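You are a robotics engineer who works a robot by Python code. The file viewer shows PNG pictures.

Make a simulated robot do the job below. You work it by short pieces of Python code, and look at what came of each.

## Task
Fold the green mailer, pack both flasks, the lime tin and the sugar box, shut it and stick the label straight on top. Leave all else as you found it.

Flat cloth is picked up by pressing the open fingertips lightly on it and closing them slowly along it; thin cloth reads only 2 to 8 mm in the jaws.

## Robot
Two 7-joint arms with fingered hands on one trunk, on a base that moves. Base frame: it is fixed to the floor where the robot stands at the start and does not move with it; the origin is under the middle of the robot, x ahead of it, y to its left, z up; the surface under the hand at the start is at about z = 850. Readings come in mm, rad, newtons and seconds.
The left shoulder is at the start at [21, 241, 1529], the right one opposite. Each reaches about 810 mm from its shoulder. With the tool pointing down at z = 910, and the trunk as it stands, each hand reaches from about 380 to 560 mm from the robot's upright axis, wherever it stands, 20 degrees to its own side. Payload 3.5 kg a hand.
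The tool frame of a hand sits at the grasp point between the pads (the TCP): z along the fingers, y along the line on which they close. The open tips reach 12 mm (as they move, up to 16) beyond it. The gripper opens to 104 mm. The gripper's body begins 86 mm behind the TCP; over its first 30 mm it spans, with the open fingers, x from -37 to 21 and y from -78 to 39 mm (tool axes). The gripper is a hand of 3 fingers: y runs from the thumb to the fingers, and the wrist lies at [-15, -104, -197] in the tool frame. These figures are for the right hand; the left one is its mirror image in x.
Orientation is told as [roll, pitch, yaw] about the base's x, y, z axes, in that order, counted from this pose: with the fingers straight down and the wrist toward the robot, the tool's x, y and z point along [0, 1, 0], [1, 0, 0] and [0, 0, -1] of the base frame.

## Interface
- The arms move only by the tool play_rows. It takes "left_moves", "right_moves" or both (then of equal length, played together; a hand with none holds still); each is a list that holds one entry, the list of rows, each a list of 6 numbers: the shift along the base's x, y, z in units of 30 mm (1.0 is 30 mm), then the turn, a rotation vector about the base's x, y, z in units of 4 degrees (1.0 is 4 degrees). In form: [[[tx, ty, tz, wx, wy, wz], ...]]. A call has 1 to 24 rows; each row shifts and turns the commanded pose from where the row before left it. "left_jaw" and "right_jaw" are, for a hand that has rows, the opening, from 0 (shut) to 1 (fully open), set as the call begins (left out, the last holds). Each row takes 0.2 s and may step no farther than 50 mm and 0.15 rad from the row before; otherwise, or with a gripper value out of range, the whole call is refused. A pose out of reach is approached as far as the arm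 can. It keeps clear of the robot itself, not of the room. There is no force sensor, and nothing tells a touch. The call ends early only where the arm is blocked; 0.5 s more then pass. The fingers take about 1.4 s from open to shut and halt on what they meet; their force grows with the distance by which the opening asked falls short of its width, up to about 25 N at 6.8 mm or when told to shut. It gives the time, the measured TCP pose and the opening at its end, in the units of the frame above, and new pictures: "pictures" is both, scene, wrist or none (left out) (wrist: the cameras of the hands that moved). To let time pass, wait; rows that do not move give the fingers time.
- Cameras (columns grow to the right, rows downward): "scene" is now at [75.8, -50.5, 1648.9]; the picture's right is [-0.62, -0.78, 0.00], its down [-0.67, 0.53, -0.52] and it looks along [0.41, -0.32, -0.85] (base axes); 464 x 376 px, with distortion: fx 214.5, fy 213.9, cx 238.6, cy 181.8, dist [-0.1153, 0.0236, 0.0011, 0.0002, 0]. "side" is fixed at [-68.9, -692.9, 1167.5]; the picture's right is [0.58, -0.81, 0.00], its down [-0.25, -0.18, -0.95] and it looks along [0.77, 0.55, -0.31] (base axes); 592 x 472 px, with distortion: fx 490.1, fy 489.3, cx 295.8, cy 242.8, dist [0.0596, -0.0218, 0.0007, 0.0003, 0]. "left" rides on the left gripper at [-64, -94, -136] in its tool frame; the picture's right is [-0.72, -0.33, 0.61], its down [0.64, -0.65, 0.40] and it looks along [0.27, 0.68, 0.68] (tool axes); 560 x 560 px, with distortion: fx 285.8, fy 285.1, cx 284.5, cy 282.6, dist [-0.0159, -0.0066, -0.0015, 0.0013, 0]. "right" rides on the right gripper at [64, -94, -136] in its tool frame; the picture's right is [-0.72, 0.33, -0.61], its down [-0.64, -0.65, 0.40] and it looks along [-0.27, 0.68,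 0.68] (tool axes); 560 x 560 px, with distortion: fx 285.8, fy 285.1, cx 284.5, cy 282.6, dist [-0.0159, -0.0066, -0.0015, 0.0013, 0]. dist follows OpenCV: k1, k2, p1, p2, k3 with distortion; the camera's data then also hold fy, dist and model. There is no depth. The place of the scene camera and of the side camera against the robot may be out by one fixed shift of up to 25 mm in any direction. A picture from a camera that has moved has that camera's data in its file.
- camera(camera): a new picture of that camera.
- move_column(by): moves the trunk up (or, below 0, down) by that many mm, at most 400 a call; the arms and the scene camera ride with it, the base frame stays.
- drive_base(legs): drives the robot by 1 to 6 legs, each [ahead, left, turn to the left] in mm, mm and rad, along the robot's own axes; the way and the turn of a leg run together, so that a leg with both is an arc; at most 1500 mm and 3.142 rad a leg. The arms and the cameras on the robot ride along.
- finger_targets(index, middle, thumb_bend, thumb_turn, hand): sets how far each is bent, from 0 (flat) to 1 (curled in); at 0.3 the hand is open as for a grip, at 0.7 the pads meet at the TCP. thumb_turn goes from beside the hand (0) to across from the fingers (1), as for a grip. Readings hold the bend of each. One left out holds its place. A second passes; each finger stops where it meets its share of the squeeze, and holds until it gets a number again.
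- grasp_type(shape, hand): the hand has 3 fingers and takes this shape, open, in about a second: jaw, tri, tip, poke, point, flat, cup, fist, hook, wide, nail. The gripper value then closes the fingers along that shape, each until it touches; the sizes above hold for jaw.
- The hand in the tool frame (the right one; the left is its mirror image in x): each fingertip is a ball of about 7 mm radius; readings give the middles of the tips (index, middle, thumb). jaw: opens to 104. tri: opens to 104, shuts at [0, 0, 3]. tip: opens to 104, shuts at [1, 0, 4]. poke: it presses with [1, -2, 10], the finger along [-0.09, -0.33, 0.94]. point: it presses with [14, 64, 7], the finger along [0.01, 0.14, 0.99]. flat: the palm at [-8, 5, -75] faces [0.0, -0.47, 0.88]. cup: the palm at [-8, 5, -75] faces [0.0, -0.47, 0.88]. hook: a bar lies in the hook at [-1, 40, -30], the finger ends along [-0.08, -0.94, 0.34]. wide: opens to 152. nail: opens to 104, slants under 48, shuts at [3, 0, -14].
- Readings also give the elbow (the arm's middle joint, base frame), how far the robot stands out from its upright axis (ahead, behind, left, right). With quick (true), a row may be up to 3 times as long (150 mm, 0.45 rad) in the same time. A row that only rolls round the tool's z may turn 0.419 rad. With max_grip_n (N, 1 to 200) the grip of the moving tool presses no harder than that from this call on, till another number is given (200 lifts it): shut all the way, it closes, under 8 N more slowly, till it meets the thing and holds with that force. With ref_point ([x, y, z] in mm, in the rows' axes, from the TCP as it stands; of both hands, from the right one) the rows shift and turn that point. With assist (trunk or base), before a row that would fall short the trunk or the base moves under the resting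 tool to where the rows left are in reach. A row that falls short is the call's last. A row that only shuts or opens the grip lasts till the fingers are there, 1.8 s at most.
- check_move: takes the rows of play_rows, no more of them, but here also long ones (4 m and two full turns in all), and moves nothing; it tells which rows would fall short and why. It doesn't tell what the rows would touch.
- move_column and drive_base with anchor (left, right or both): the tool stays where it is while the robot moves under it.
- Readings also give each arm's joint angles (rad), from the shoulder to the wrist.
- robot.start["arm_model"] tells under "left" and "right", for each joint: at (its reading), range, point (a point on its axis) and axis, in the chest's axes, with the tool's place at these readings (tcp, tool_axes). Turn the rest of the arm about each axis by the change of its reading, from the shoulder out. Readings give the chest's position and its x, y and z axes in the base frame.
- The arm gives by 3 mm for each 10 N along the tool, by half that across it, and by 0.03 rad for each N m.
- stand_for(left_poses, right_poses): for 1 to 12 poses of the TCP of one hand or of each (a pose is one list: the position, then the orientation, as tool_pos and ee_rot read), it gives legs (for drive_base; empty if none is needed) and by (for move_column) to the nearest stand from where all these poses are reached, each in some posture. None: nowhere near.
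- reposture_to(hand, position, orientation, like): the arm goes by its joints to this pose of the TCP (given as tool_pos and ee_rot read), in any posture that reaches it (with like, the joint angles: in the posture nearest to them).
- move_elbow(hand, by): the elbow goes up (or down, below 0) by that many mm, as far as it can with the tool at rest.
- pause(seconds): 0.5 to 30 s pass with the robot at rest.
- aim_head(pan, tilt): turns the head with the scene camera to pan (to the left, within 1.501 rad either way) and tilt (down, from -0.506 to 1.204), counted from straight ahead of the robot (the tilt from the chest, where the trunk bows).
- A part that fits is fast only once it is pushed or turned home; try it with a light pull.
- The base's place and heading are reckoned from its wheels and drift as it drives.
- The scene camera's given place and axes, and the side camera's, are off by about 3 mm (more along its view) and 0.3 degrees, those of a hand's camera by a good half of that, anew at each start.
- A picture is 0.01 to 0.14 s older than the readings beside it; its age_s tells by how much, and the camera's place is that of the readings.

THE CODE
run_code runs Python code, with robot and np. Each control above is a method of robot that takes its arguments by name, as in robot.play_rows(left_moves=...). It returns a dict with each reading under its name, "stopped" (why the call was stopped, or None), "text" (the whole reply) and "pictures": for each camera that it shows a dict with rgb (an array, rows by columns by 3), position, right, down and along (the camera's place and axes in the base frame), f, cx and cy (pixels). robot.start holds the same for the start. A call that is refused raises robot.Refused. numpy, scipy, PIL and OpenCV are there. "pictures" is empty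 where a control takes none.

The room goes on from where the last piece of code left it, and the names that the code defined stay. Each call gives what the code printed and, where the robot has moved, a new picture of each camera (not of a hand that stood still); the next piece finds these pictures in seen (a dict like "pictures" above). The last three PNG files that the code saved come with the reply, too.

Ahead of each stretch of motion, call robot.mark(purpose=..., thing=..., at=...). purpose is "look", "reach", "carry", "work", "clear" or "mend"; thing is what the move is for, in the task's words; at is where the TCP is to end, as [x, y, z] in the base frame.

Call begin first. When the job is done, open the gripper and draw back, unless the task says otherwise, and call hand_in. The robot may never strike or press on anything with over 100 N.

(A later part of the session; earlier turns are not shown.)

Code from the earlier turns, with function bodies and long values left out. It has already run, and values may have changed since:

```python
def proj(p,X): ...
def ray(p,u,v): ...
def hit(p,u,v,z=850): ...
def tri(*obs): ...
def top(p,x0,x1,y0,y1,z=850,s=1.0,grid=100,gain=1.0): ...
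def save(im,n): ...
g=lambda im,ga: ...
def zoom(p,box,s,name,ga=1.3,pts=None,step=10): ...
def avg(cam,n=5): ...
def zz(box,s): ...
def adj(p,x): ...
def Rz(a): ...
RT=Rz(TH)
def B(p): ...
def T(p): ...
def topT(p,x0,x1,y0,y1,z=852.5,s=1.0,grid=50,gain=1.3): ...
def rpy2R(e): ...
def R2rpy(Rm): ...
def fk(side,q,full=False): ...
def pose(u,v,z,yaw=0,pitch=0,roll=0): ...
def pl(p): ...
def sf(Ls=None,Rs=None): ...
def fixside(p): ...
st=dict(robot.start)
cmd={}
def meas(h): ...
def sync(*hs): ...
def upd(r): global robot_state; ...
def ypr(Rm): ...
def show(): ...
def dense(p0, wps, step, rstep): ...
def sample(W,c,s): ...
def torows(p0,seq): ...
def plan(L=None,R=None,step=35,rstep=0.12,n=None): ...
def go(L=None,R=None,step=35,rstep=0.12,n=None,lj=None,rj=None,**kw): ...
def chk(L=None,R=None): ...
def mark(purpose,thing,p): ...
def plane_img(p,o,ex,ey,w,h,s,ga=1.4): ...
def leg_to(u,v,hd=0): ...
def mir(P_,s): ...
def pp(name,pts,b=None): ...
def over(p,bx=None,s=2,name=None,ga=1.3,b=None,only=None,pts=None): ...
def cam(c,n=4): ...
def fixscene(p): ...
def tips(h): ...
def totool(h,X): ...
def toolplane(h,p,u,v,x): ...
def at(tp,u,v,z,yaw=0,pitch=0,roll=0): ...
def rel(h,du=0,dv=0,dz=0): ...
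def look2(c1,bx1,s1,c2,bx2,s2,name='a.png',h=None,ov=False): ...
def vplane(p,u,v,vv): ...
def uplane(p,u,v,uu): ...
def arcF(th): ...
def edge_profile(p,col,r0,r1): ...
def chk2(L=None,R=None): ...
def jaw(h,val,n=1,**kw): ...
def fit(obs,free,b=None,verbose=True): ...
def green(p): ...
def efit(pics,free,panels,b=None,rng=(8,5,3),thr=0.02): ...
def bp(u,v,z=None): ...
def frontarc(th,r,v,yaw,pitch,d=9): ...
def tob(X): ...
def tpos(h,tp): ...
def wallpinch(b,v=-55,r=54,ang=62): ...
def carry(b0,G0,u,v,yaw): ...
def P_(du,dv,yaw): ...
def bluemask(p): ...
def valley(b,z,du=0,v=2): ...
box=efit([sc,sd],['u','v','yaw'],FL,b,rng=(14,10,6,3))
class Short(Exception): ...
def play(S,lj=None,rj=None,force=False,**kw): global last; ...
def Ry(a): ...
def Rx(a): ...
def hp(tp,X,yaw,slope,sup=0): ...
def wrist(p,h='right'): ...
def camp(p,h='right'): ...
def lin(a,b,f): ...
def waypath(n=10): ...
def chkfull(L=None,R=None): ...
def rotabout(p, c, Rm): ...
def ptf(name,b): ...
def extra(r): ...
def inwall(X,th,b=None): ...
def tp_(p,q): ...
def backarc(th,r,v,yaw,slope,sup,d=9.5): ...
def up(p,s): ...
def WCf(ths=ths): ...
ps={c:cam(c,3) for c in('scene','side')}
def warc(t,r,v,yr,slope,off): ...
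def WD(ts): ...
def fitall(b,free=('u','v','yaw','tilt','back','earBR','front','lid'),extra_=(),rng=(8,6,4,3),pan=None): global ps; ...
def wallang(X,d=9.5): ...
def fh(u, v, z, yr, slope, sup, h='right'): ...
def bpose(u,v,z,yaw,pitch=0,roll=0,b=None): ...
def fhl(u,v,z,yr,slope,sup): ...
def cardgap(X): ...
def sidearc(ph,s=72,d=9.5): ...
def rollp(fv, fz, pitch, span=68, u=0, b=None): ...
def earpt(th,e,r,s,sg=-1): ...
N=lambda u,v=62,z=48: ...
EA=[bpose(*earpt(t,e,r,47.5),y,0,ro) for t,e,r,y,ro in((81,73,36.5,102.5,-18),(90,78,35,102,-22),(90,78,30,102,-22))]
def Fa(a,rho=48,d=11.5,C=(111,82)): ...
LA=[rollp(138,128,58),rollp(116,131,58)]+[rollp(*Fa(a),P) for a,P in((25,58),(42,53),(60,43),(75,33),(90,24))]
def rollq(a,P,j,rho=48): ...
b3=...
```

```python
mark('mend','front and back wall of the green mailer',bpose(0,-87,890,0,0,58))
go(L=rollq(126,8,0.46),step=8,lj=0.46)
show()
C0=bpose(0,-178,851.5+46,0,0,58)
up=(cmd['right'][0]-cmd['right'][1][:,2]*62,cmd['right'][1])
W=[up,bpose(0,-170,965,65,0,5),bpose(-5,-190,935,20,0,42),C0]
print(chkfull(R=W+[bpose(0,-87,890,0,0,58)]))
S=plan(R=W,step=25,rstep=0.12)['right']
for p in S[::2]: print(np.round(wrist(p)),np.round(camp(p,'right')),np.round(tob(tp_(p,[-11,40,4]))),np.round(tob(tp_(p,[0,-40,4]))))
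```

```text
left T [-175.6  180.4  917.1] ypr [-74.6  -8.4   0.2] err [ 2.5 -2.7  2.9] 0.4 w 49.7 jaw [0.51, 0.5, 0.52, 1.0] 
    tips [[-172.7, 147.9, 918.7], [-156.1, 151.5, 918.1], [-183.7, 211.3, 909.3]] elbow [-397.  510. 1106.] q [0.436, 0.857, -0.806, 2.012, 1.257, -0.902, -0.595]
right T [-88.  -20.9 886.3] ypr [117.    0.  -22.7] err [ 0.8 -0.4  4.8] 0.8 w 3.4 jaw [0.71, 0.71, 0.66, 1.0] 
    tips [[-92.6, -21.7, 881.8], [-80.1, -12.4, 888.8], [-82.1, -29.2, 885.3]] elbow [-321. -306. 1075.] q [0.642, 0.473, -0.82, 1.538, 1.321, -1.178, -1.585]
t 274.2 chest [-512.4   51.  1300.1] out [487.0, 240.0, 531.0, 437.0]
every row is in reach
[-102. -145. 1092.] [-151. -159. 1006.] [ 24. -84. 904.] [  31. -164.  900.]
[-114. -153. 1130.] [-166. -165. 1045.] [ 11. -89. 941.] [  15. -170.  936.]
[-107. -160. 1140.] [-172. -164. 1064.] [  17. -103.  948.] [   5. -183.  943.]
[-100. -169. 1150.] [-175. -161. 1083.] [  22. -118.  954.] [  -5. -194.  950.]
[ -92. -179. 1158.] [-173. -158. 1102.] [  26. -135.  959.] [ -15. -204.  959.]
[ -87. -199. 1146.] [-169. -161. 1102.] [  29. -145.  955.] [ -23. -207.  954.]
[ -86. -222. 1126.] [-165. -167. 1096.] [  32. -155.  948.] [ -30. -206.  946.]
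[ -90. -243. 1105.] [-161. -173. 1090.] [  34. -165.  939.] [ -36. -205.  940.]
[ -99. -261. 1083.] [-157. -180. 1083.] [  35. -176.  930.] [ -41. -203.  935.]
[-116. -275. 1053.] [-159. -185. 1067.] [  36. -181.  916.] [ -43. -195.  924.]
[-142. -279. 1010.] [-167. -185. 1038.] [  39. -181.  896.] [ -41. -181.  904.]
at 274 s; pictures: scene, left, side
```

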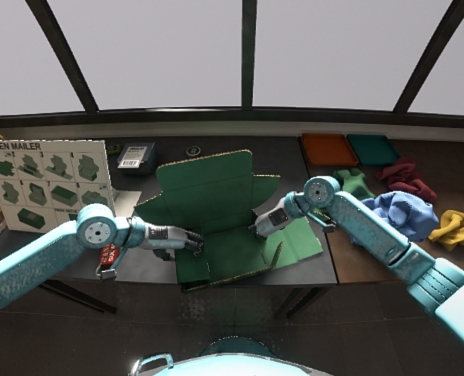

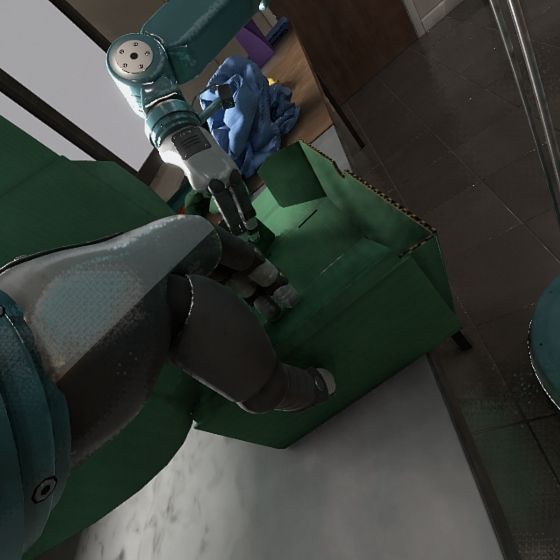

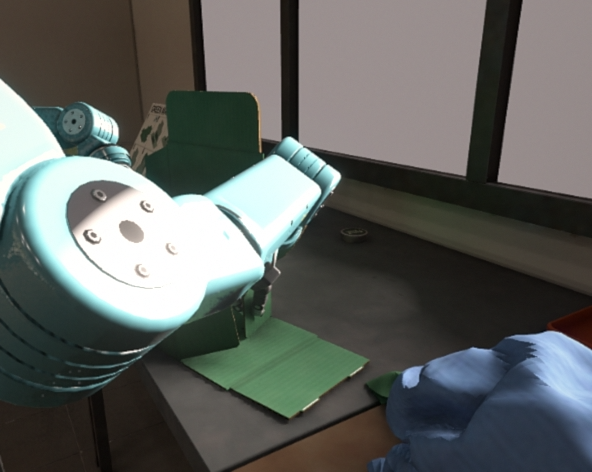

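```python
go(R=rel('right',0,0,4),rj=0.35,n=3)
go(R=W,step=30,rstep=0.13)
r=upd(robot.finger_targets(index=0.02,middle=0.02,thumb_bend=0.0,thumb_turn=1.0,hand='right'))
show();print(st['right_fingertips'],np.round([tob(t) for t in tips('right')]))
b3=fitall({**box,'earBL':90,'earFL':90,'outL':90,'rollL':30,'inL':92,'back':76,'earBR':55},free=('u','v','yaw','back','lid','front','earBR','earFR'),extra_=['right','left'],rng=(12,8,5,3))
over(ps['right'],(0,0,560,560),2,'b.png',ga=1.8,b=b3,pts=tips('right'));None
```

```text
left T [-175.9  182.6  915.1] ypr [-74.5  -8.3   0.3] err [ 2.1 -0.4  0.9] 0.4 w 47.3 jaw [0.52, 0.52, 0.53, 1.0] 
    tips [[-173.9, 150.1, 916.2], [-156.3, 155.5, 915.6], [-183.9, 212.9, 908.1]] elbow [-398.  510. 1108.] q [0.433, 0.859, -0.806, 2.016, 1.25, -0.899, -0.592]
right T [-103.7  -81.4  893.9] ypr [15.6  0.1 57.8] err [-0.9 -0.3 -3.6] 0.3 w 126.7 fingers [0.23, 0.23, 0.23, 0.96] 
    tips [[-35.9, -60.1, 903.1], [-35.1, -66.5, 884.0], [-171.7, -101.4, 898.8]] elbow [-426. -333. 1041.] q [0.211, 0.539, -0.353, 1.491, 1.641, -0.881, -0.124]
t 281.0 chest [-512.4   52.5 1298.8] out [519.0, 240.0, 531.0, 458.0]
[[9.1, 71.0, -3.1], [-10.5, 70.1, 1.7], [3.5, -70.9, -3.4]] [[  70. -176.  903.]
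 [  69. -182.  884.]
 [ -72. -179.  899.]]
{'u': np.float64(-150.2), 'v': np.float64(93.1), 'yaw': np.float64(15.8), 'back': np.float64(77.9), 'lid': np.float64(-1.7), 'front': np.float64(78.6), 'earBR': np.float64(49.4), 'earFR': np.float64(48.6)} n [401, 300, 217, 220] med 1.01
at 281 s; pictures: scene, right, side, a.png, b.png
```

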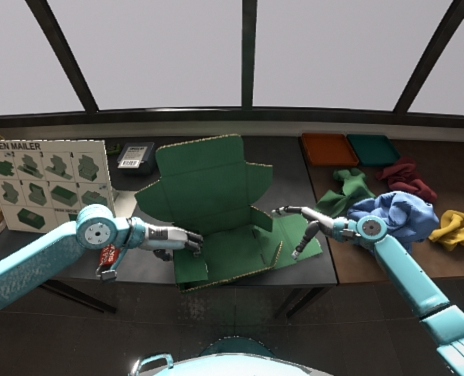

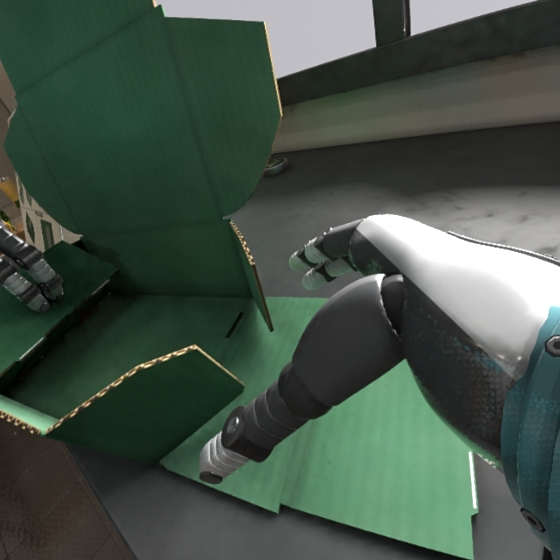

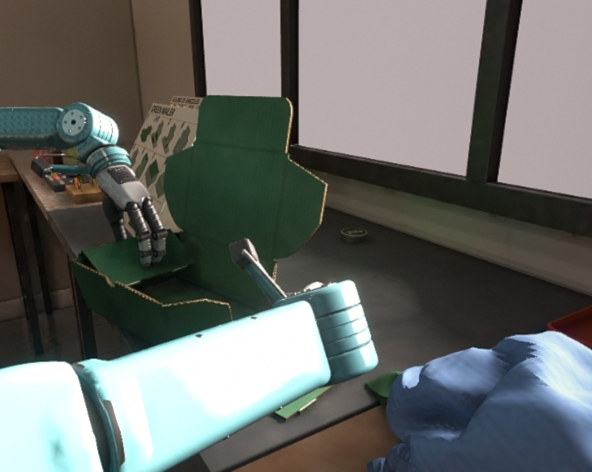

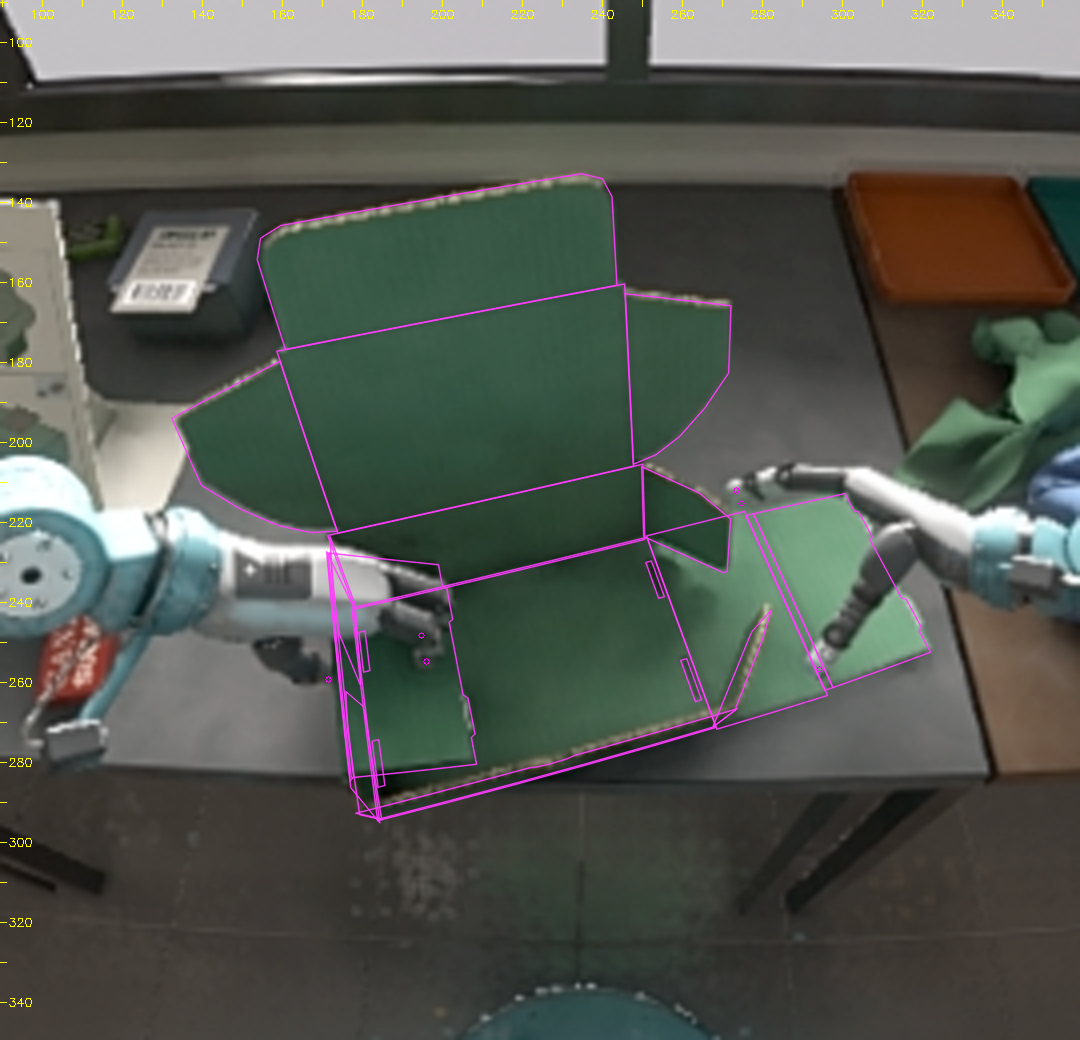

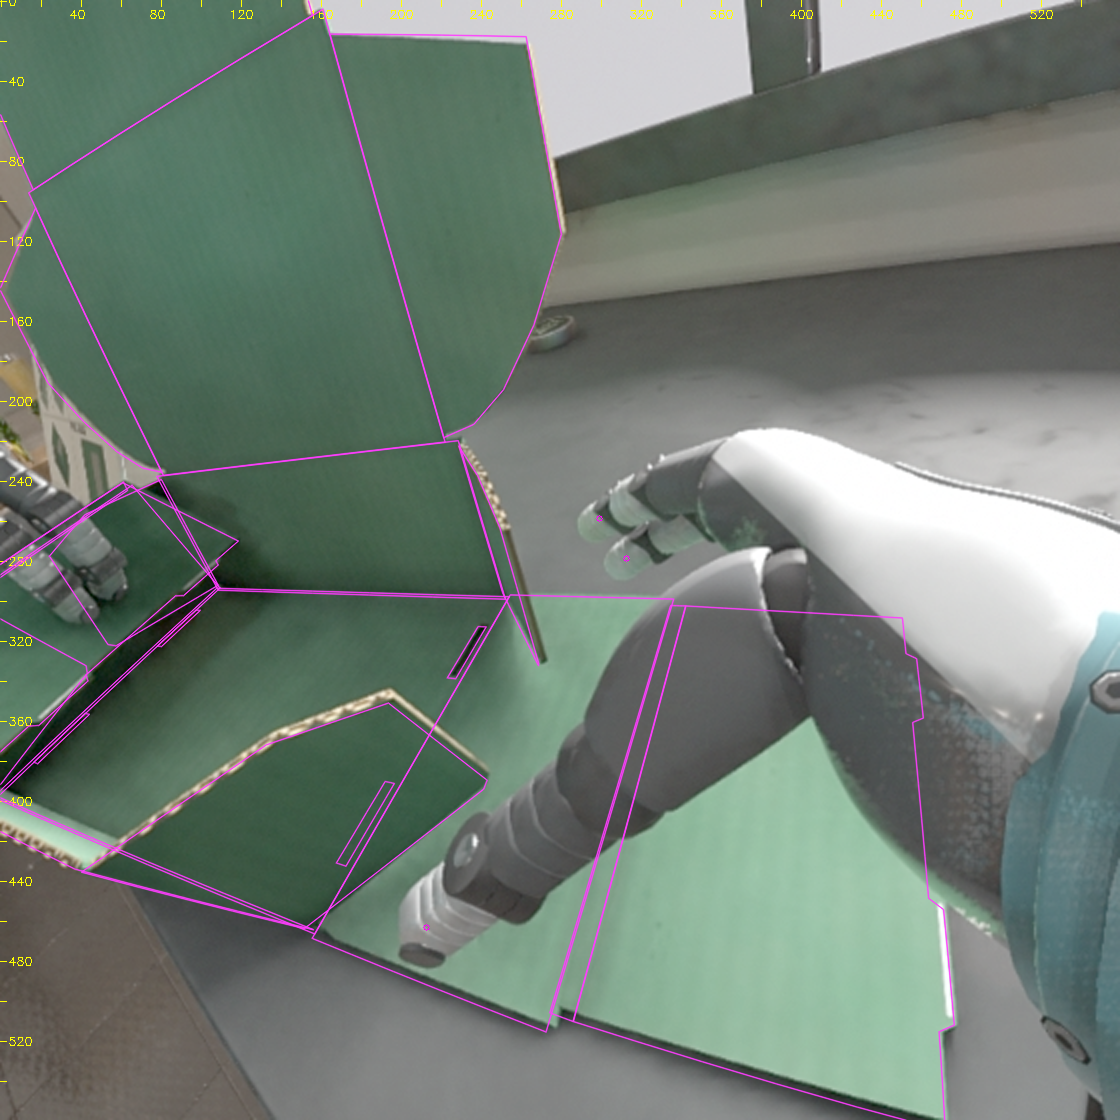

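```python
upd(robot.pause(seconds=0.6));show();print(st['right_fingertips'],np.round([tob(t) for t in tips('right')]))
```

```text
left T [-176.1  182.5  914.9] ypr [-74.6  -8.3   0.3] err [ 1.9 -0.5  0.7] 0.4 w 47.9 jaw [0.52, 0.52, 0.52, 1.0] 
    tips [[-174.2, 150.0, 916.0], [-156.6, 155.4, 915.4], [-184.0, 212.8, 907.9]] elbow [-398.  510. 1108.] q [0.433, 0.859, -0.808, 2.014, 1.25, -0.899, -0.593]
right T [-103.7  -81.4  893.8] ypr [15.6  0.1 57.8] err [-0.9 -0.3 -3.7] 0.3 w 143.8 fingers [0.11, 0.09, 0.07, 0.94] 
    tips [[-22.6, -62.7, 907.5], [-9.1, -69.7, 889.1], [-175.8, -105.6, 898.7]] elbow [-426. -333. 1041.] q [0.211, 0.539, -0.353, 1.491, 1.641, -0.881, -0.124]
t 281.6 chest [-512.4   52.5 1298.8] out [536.0, 240.0, 531.0, 458.0]
[[9.6, 83.1, -10.7], [-11.4, 94.2, -9.7], [1.9, -76.0, -5.8]] [[  82. -182.  907.]
 [  93. -192.  889.]
 [ -77. -182.  899.]]
at 282 s; pictures: scene, right, side
```

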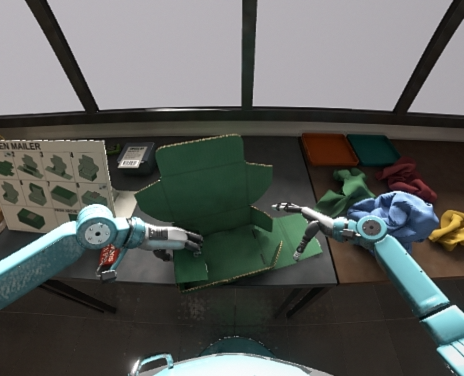

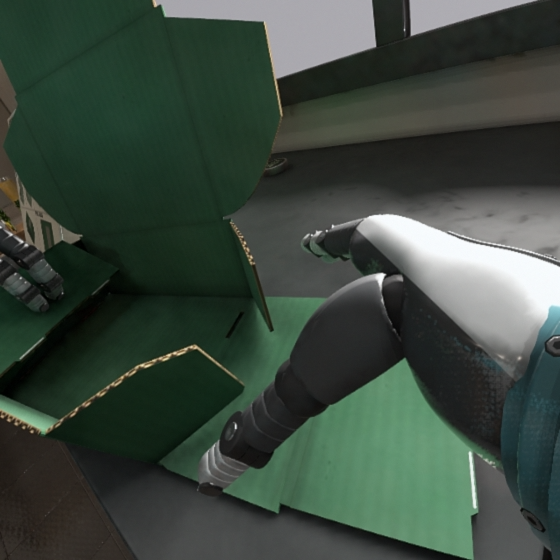

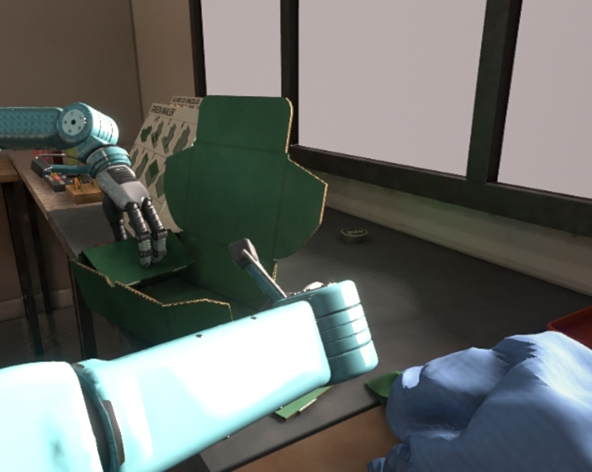

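```python
upd(robot.pause(seconds=0.6));print(st['right_bend'],st['right_width'],st['right_fingertips'],np.round([tob(t) for t in tips('right')]))
ps={c:cam(c,2) for c in('scene',)};zoom(ps['scene'],(230,180,370,290),7,'a.png',1.5,pts=B(tips('right')));None
```

```text
[0.07, 0.04, 0.07, 0.94] 149.2 [[9.5, 87.9, -15.1], [-10.4, 101.3, -15.0], [1.9, -76.0, -5.8]] [[  87. -186.  910.]
 [ 100. -196.  893.]
 [ -77. -182.  899.]]
at 282 s; pictures: scene, right, side, a.png
```

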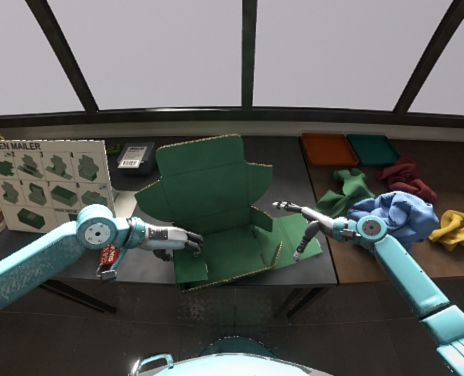

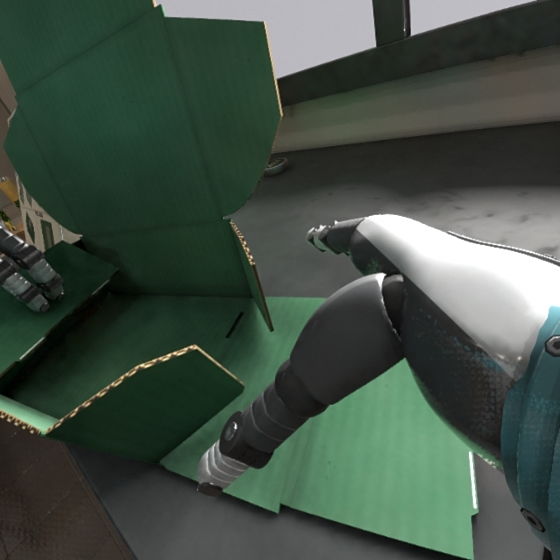

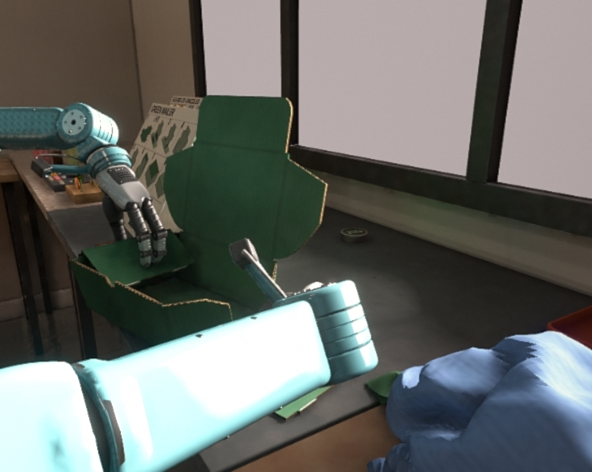

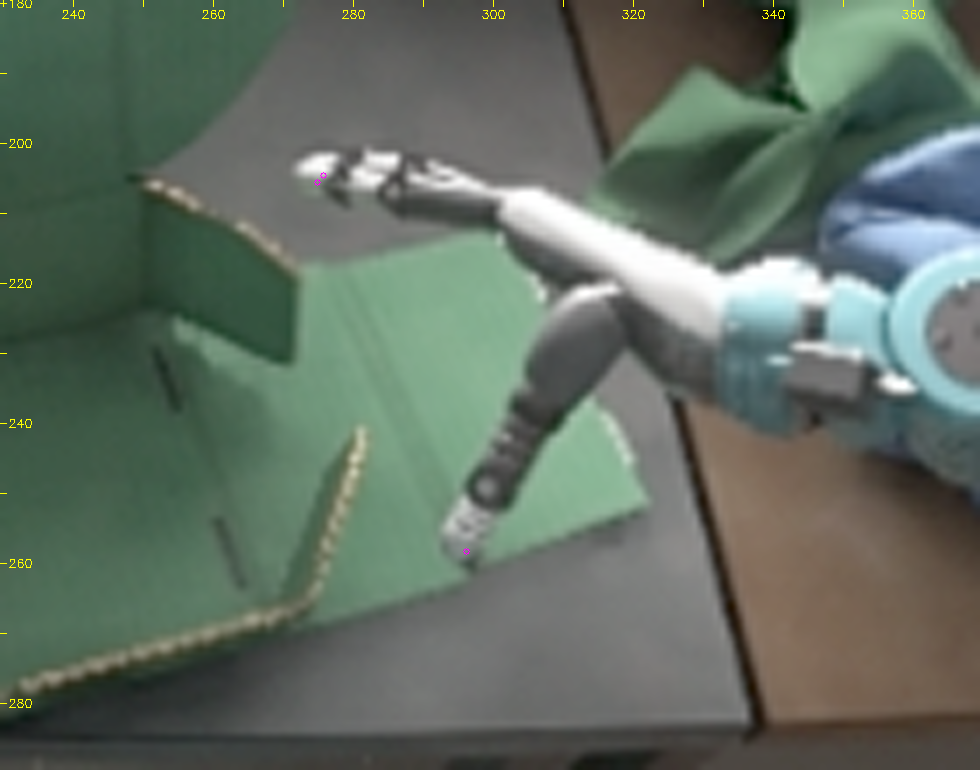

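```python
box.update({k:b3[k] for k in('u','v','yaw','back','lid','front','earBR','earFR')},outL=90,rollL=30,inL=92,earBL=90,earFL=90)
upd(robot.finger_targets(index=0.0,middle=0.0,hand='right'))
ft=np.array(st['right_fingertips']);print(ft)
def clampp(uc,v,z,down=13,ft=ft):
    c=ft[1]-ft[2];a1=c/np.linalg.norm(c);a3=np.array([0,0,1.]);a3=a3-a1*(a3@a1);a3/=np.linalg.norm(a3)
    d=np.radians(down);w1=np.array([1,0,0.]);w3=np.array([0,np.cos(d),-np.sin(d)])
    Rm=RT@Rz(np.radians(box['yaw']))@np.c_[w1,np.cross(w3,w1),w3]@np.c_[a1,np.cross(a3,a1),a3].T
    return B(bp(uc,v,851.5+z))-Rm@((ft[1]+ft[2])/2),Rm
C1=clampp(1,-136,33)
print([np.round(tob(tp_(C1,q))) for q in ft],np.round(wrist(C1)),np.round(camp(C1,'right')),chkfull(R=[C1,clampp(1,-112,33)]))
go(R=[clampp(1,-165,38,22),C1],step=18,rstep=0.08)
show();print(np.round([tob(t) for t in tips('right')]))
b3=fitall(box,free=('u','v','yaw','back','front','earBR','earFR'),extra_=['right'],rng=(6,4,3))
over(ps['right'],(0,0,560,560),2,'b.png',ga=1.8,b=b3,pts=tips('right'));None
```

```text
[[ 12.4  98.1 -26.3]
 [-10.8 105.9 -18.8]
 [  1.9 -76.   -5.8]]
[array([  84., -139.,  908.]), array([  92., -136.,  884.]), array([ -90., -136.,  884.])] [-161. -251.  910.] [-182. -176.  973.] every row is in reach
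left T [-176.   182.7  914.7] ypr [-74.5  -8.4   0.3] err [ 2.  -0.4  0.5] 0.5 w 48.0 jaw [0.52, 0.52, 0.5, 1.0] 
    tips [[-174.1, 150.1, 915.8], [-156.5, 155.5, 915.2], [-184.0, 212.9, 907.7]] elbow [-398.  510. 1108.] q [0.433, 0.859, -0.808, 2.014, 1.25, -0.899, -0.593]
right T [-130.4  -31.5  883.5] ypr [20.5 -3.1 76.7] err [ 0.5 -0.9 -1.8] 0.3 w 159.0 fingers [0.0, 0.0, 0.06, 0.95] 
    tips [[-33.4, -18.3, 906.0], [-23.7, -13.8, 883.0], [-199.8, -63.1, 882.6]] elbow [-418. -277. 1018.] q [0.225, 0.326, -0.295, 1.175, 1.932, -1.1, -0.454]
t 285.1 chest [-512.5   52.4 1298.8] out [521.0, 240.0, 531.0, 394.0]
[[  82. -139.  906.]
 [  93. -137.  883.]
 [ -90. -137.  883.]]
{'u': np.float64(-151.0), 'v': np.float64(94.5), 'yaw': np.float64(15.1), 'back': np.float64(78.1), 'front': np.float64(80.9), 'earBR': np.float64(48.1), 'earFR': np.float64(44.8)} n [406, 366, 308] med 0.93
at 285 s; pictures: scene, right, side, a.png, b.png
```

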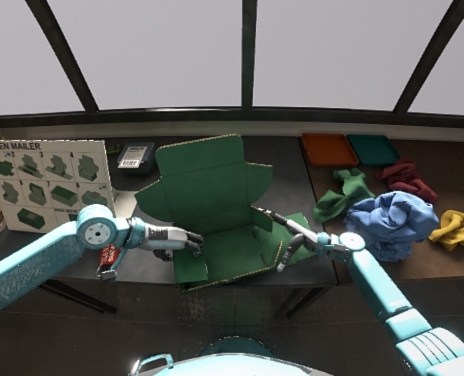

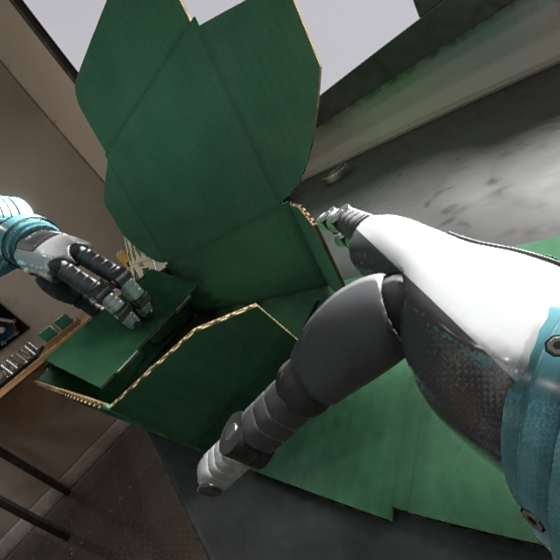

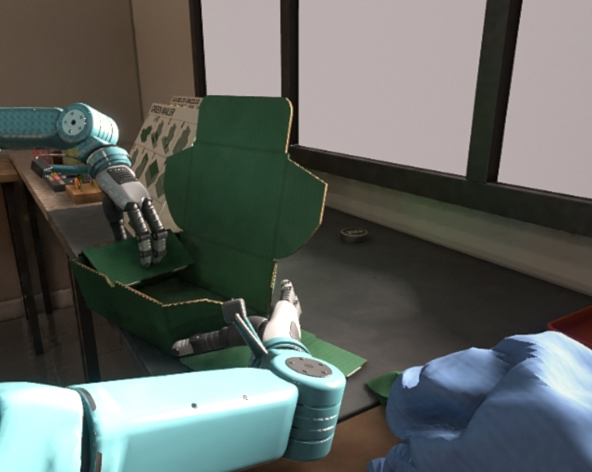

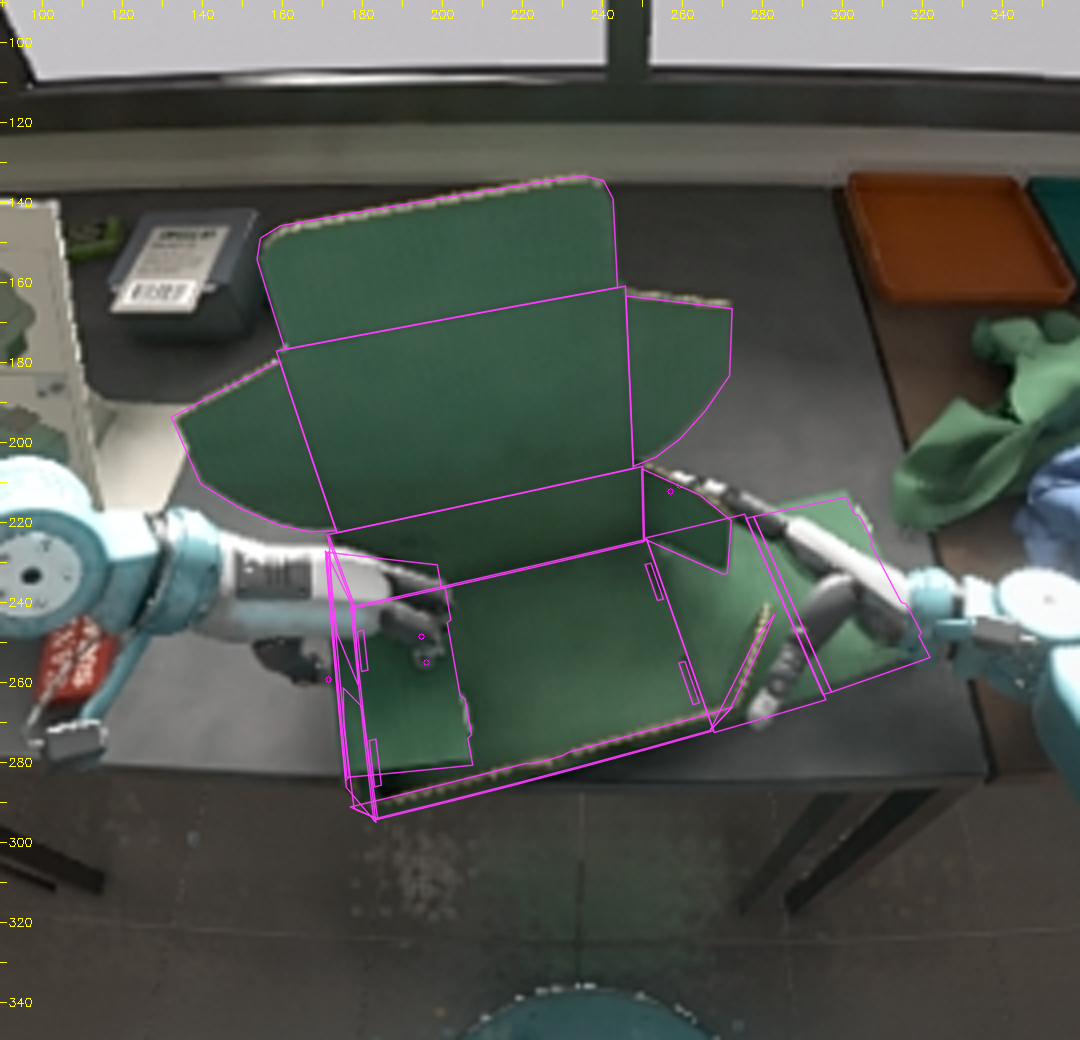

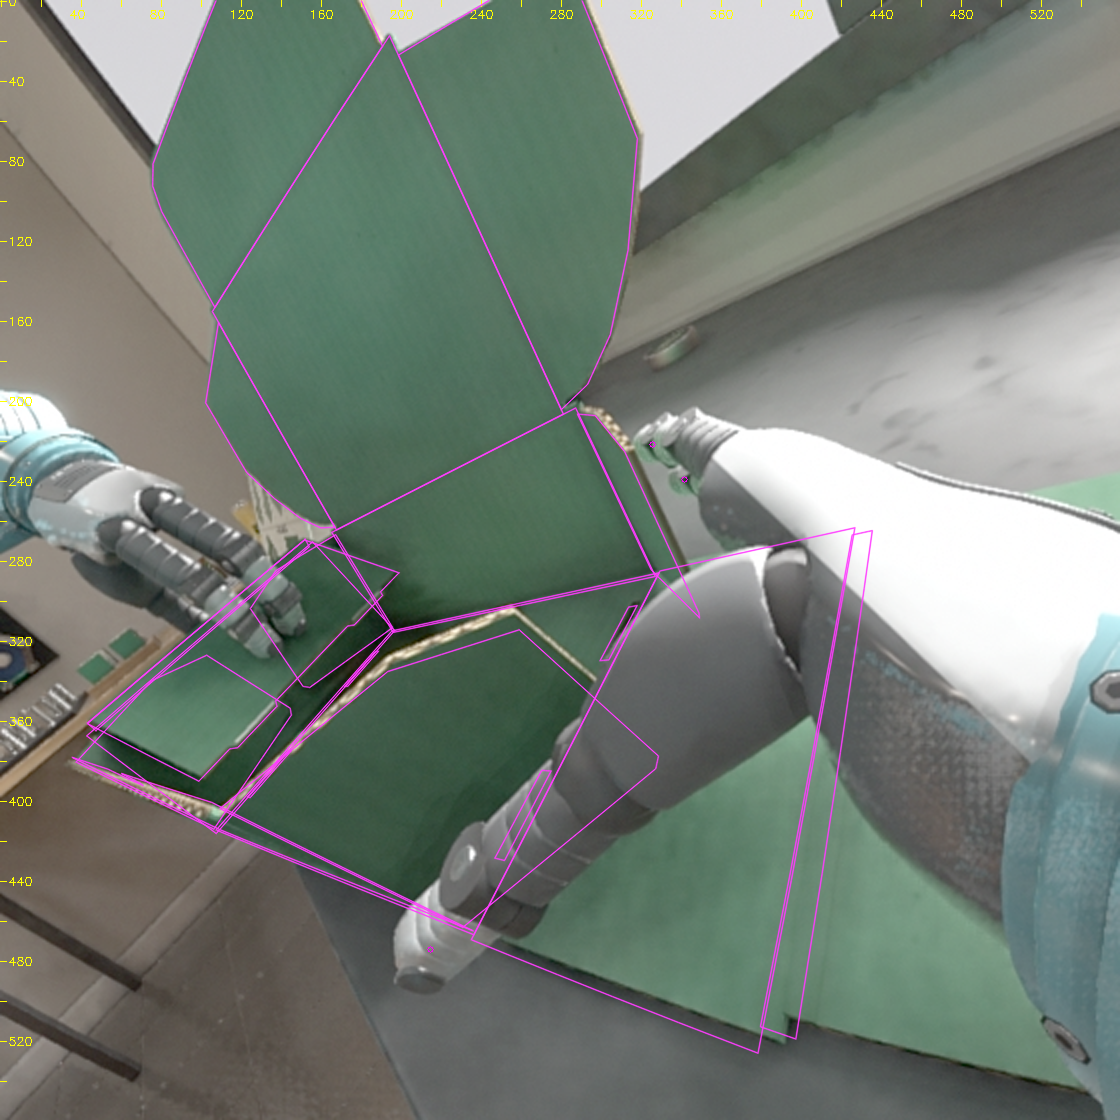

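```python
C2=clampp(1,-114,33)
mark('work','front and back wall of the green mailer',C2)
go(R=C2,step=7)
show();print(np.round([tob(t) for t in tips('right')]))
b3=fitall(box,free=('u','v','yaw','back','front','earBR','earFR'),extra_=['right','left'],rng=(8,6,4,3))
over(ps['right'],(0,0,560,560),2,'b.png',ga=1.8,b=b3,pts=tips('right'));None
```

```text
left T [-175.7  182.9  914.9] ypr [-74.4  -8.2   0.3] err [ 2.3 -0.1  0.7] 0.4 w 47.0 jaw [0.52, 0.52, 0.53, 1.0] 
    tips [[-173.7, 150.4, 915.9], [-156.1, 155.8, 915.3], [-184.9, 211.9, 905.9]] elbow [-398.  510. 1108.] q [0.433, 0.859, -0.806, 2.016, 1.248, -0.901, -0.59]
right T [-133.5  -11.1  884.6] ypr [20.1 -3.  76.8] err [ 3.4 -1.6 -0.7] 0.6 w 160.5 fingers [0.0, 0.0, 0.05, 0.95] 
    tips [[-34.6, 0.7, 906.2], [-26.7, 5.8, 884.0], [-203.5, -42.3, 884.5]] elbow [-423. -269. 1013.] q [0.202, 0.304, -0.311, 1.222, 1.904, -1.051, -0.431]
t 286.3 chest [-512.2   52.2 1298.8] out [517.0, 240.0, 531.0, 387.0]
[[  86. -120.  906.]
 [  95. -118.  884.]
 [ -88. -116.  884.]]
{'u': np.float64(-149.8), 'v': np.float64(96.1), 'yaw': np.float64(16.0), 'back': np.float64(78.6), 'front': np.float64(78.2), 'earBR': np.float64(49.7), 'earFR': np.float64(50.6)} n [397, 359, 302, 215] med 1.02
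at 286 s; pictures: scene, right, side, a.png, b.png
```

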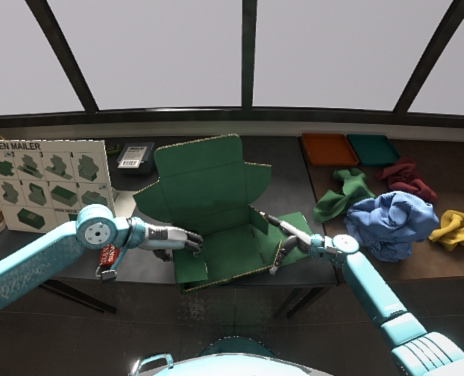

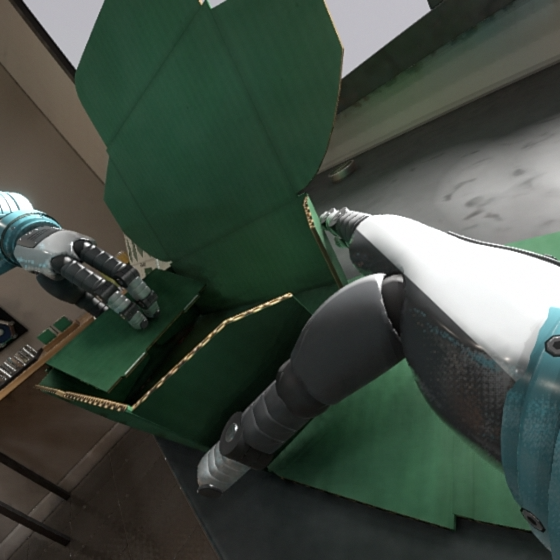

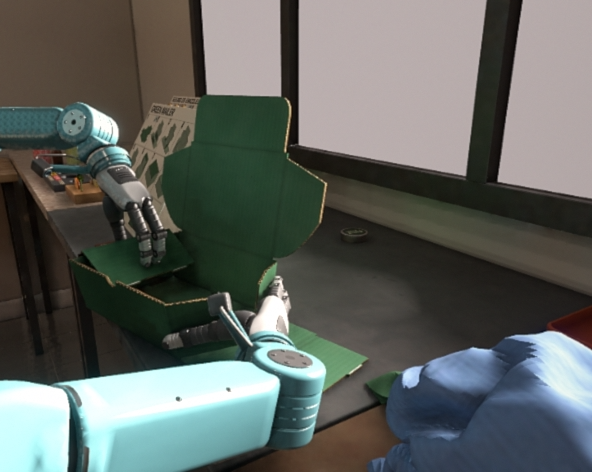

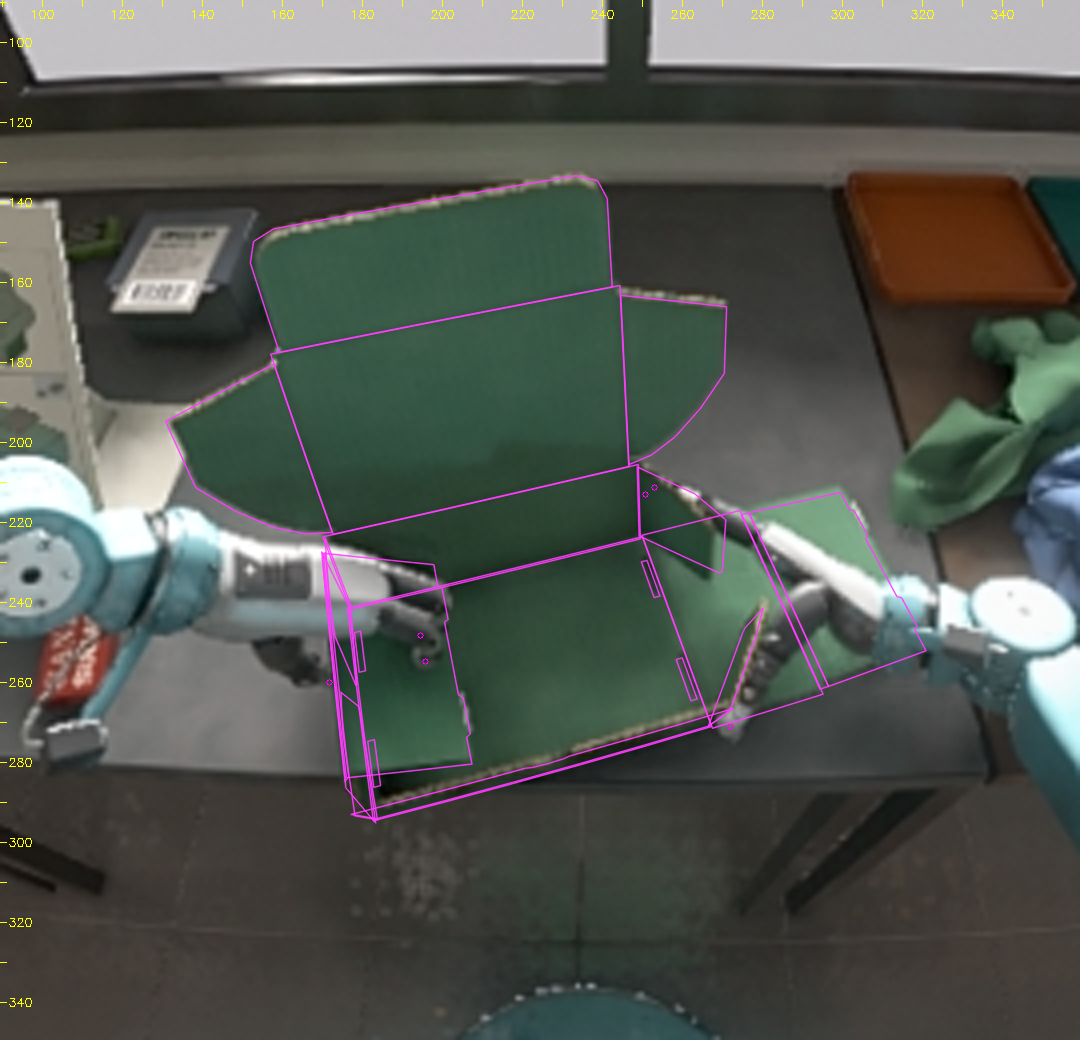

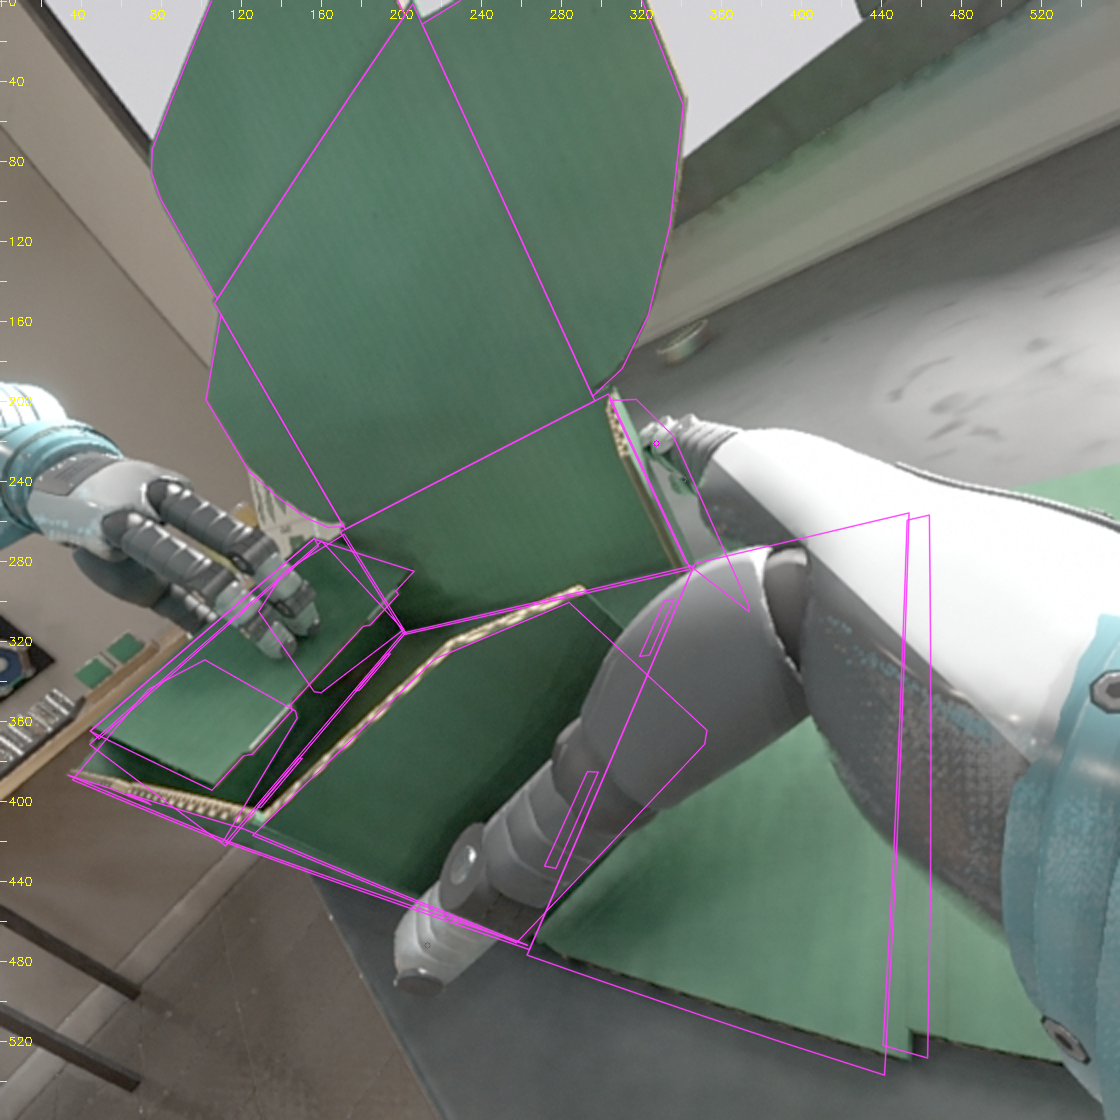

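```python
box.update(u=b3['u'],v=95.5,yaw=b3['yaw'])
def bshift(p,du,dv,dz=0): return (p[0]+RT@Rz(np.radians(box['yaw']))@np.array([du,dv,dz]),p[1])
P=bshift(rotabout(cmd['right'],tips('right')[1],Rz(np.radians(-1.5))),-3,1.5)
go(R=P,n=2)
upd(robot.finger_targets(middle=0.13,index=0.04,hand='right'))
show();print(np.round([tob(t) for t in tips('right')]))
b3=fitall({**box,'back':85,'front':86,'earBR':62,'earFR':55},free=('u','v','yaw','back','front','lid','earBR','earFR'),extra_=['right','left'],rng=(8,6,4,3))
over(ps['right'],(0,0,560,560),2,'b.png',ga=1.8,b=b3,pts=tips('right'));None
```

```text
left T [-176.1  185.8  914.1] ypr [-74.4  -7.7   0.2] err [ 1.9  2.8 -0.1] 0.4 w 47.1 jaw [0.55, 0.53, 0.5, 1.0] 
    tips [[-174.7, 158.4, 913.9], [-157.2, 160.9, 914.5], [-185.3, 217.7, 906.0]] elbow [-401.  507. 1107.] q [0.435, 0.86, -0.808, 2.014, 1.244, -0.908, -0.588]
right T [-137.6   -7.4  883.3] ypr [18.5 -2.9 76.9] err [ 3.  -1.4 -2. ] 0.7 w 159.4 fingers [0.0, 0.16, 0.03, 0.95] 
    tips [[-41.1, 3.6, 905.1], [-58.5, 15.3, 876.7], [-209.5, -38.7, 882.5]] elbow [-431. -266. 1014.] q [0.171, 0.297, -0.304, 1.257, 1.895, -1.016, -0.422]
t 288.5 chest [-512.2   52.8 1298.7] out [504.0, 240.0, 532.0, 385.0]
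[[  79. -118.  905.]
 [  66. -102.  877.]
 [ -94. -113.  883.]]
{'u': np.float64(-163.5), 'v': np.float64(98.3), 'yaw': np.float64(10.1), 'back': np.float64(78.8), 'front': np.float64(91.9), 'lid': np.float64(2.5), 'earBR': np.float64(50.7), 'earFR': np.float64(49.6)} n [400, 338, 223, 170] med 0.82
at 289 s; pictures: scene, right, side, a.png, b.png
```

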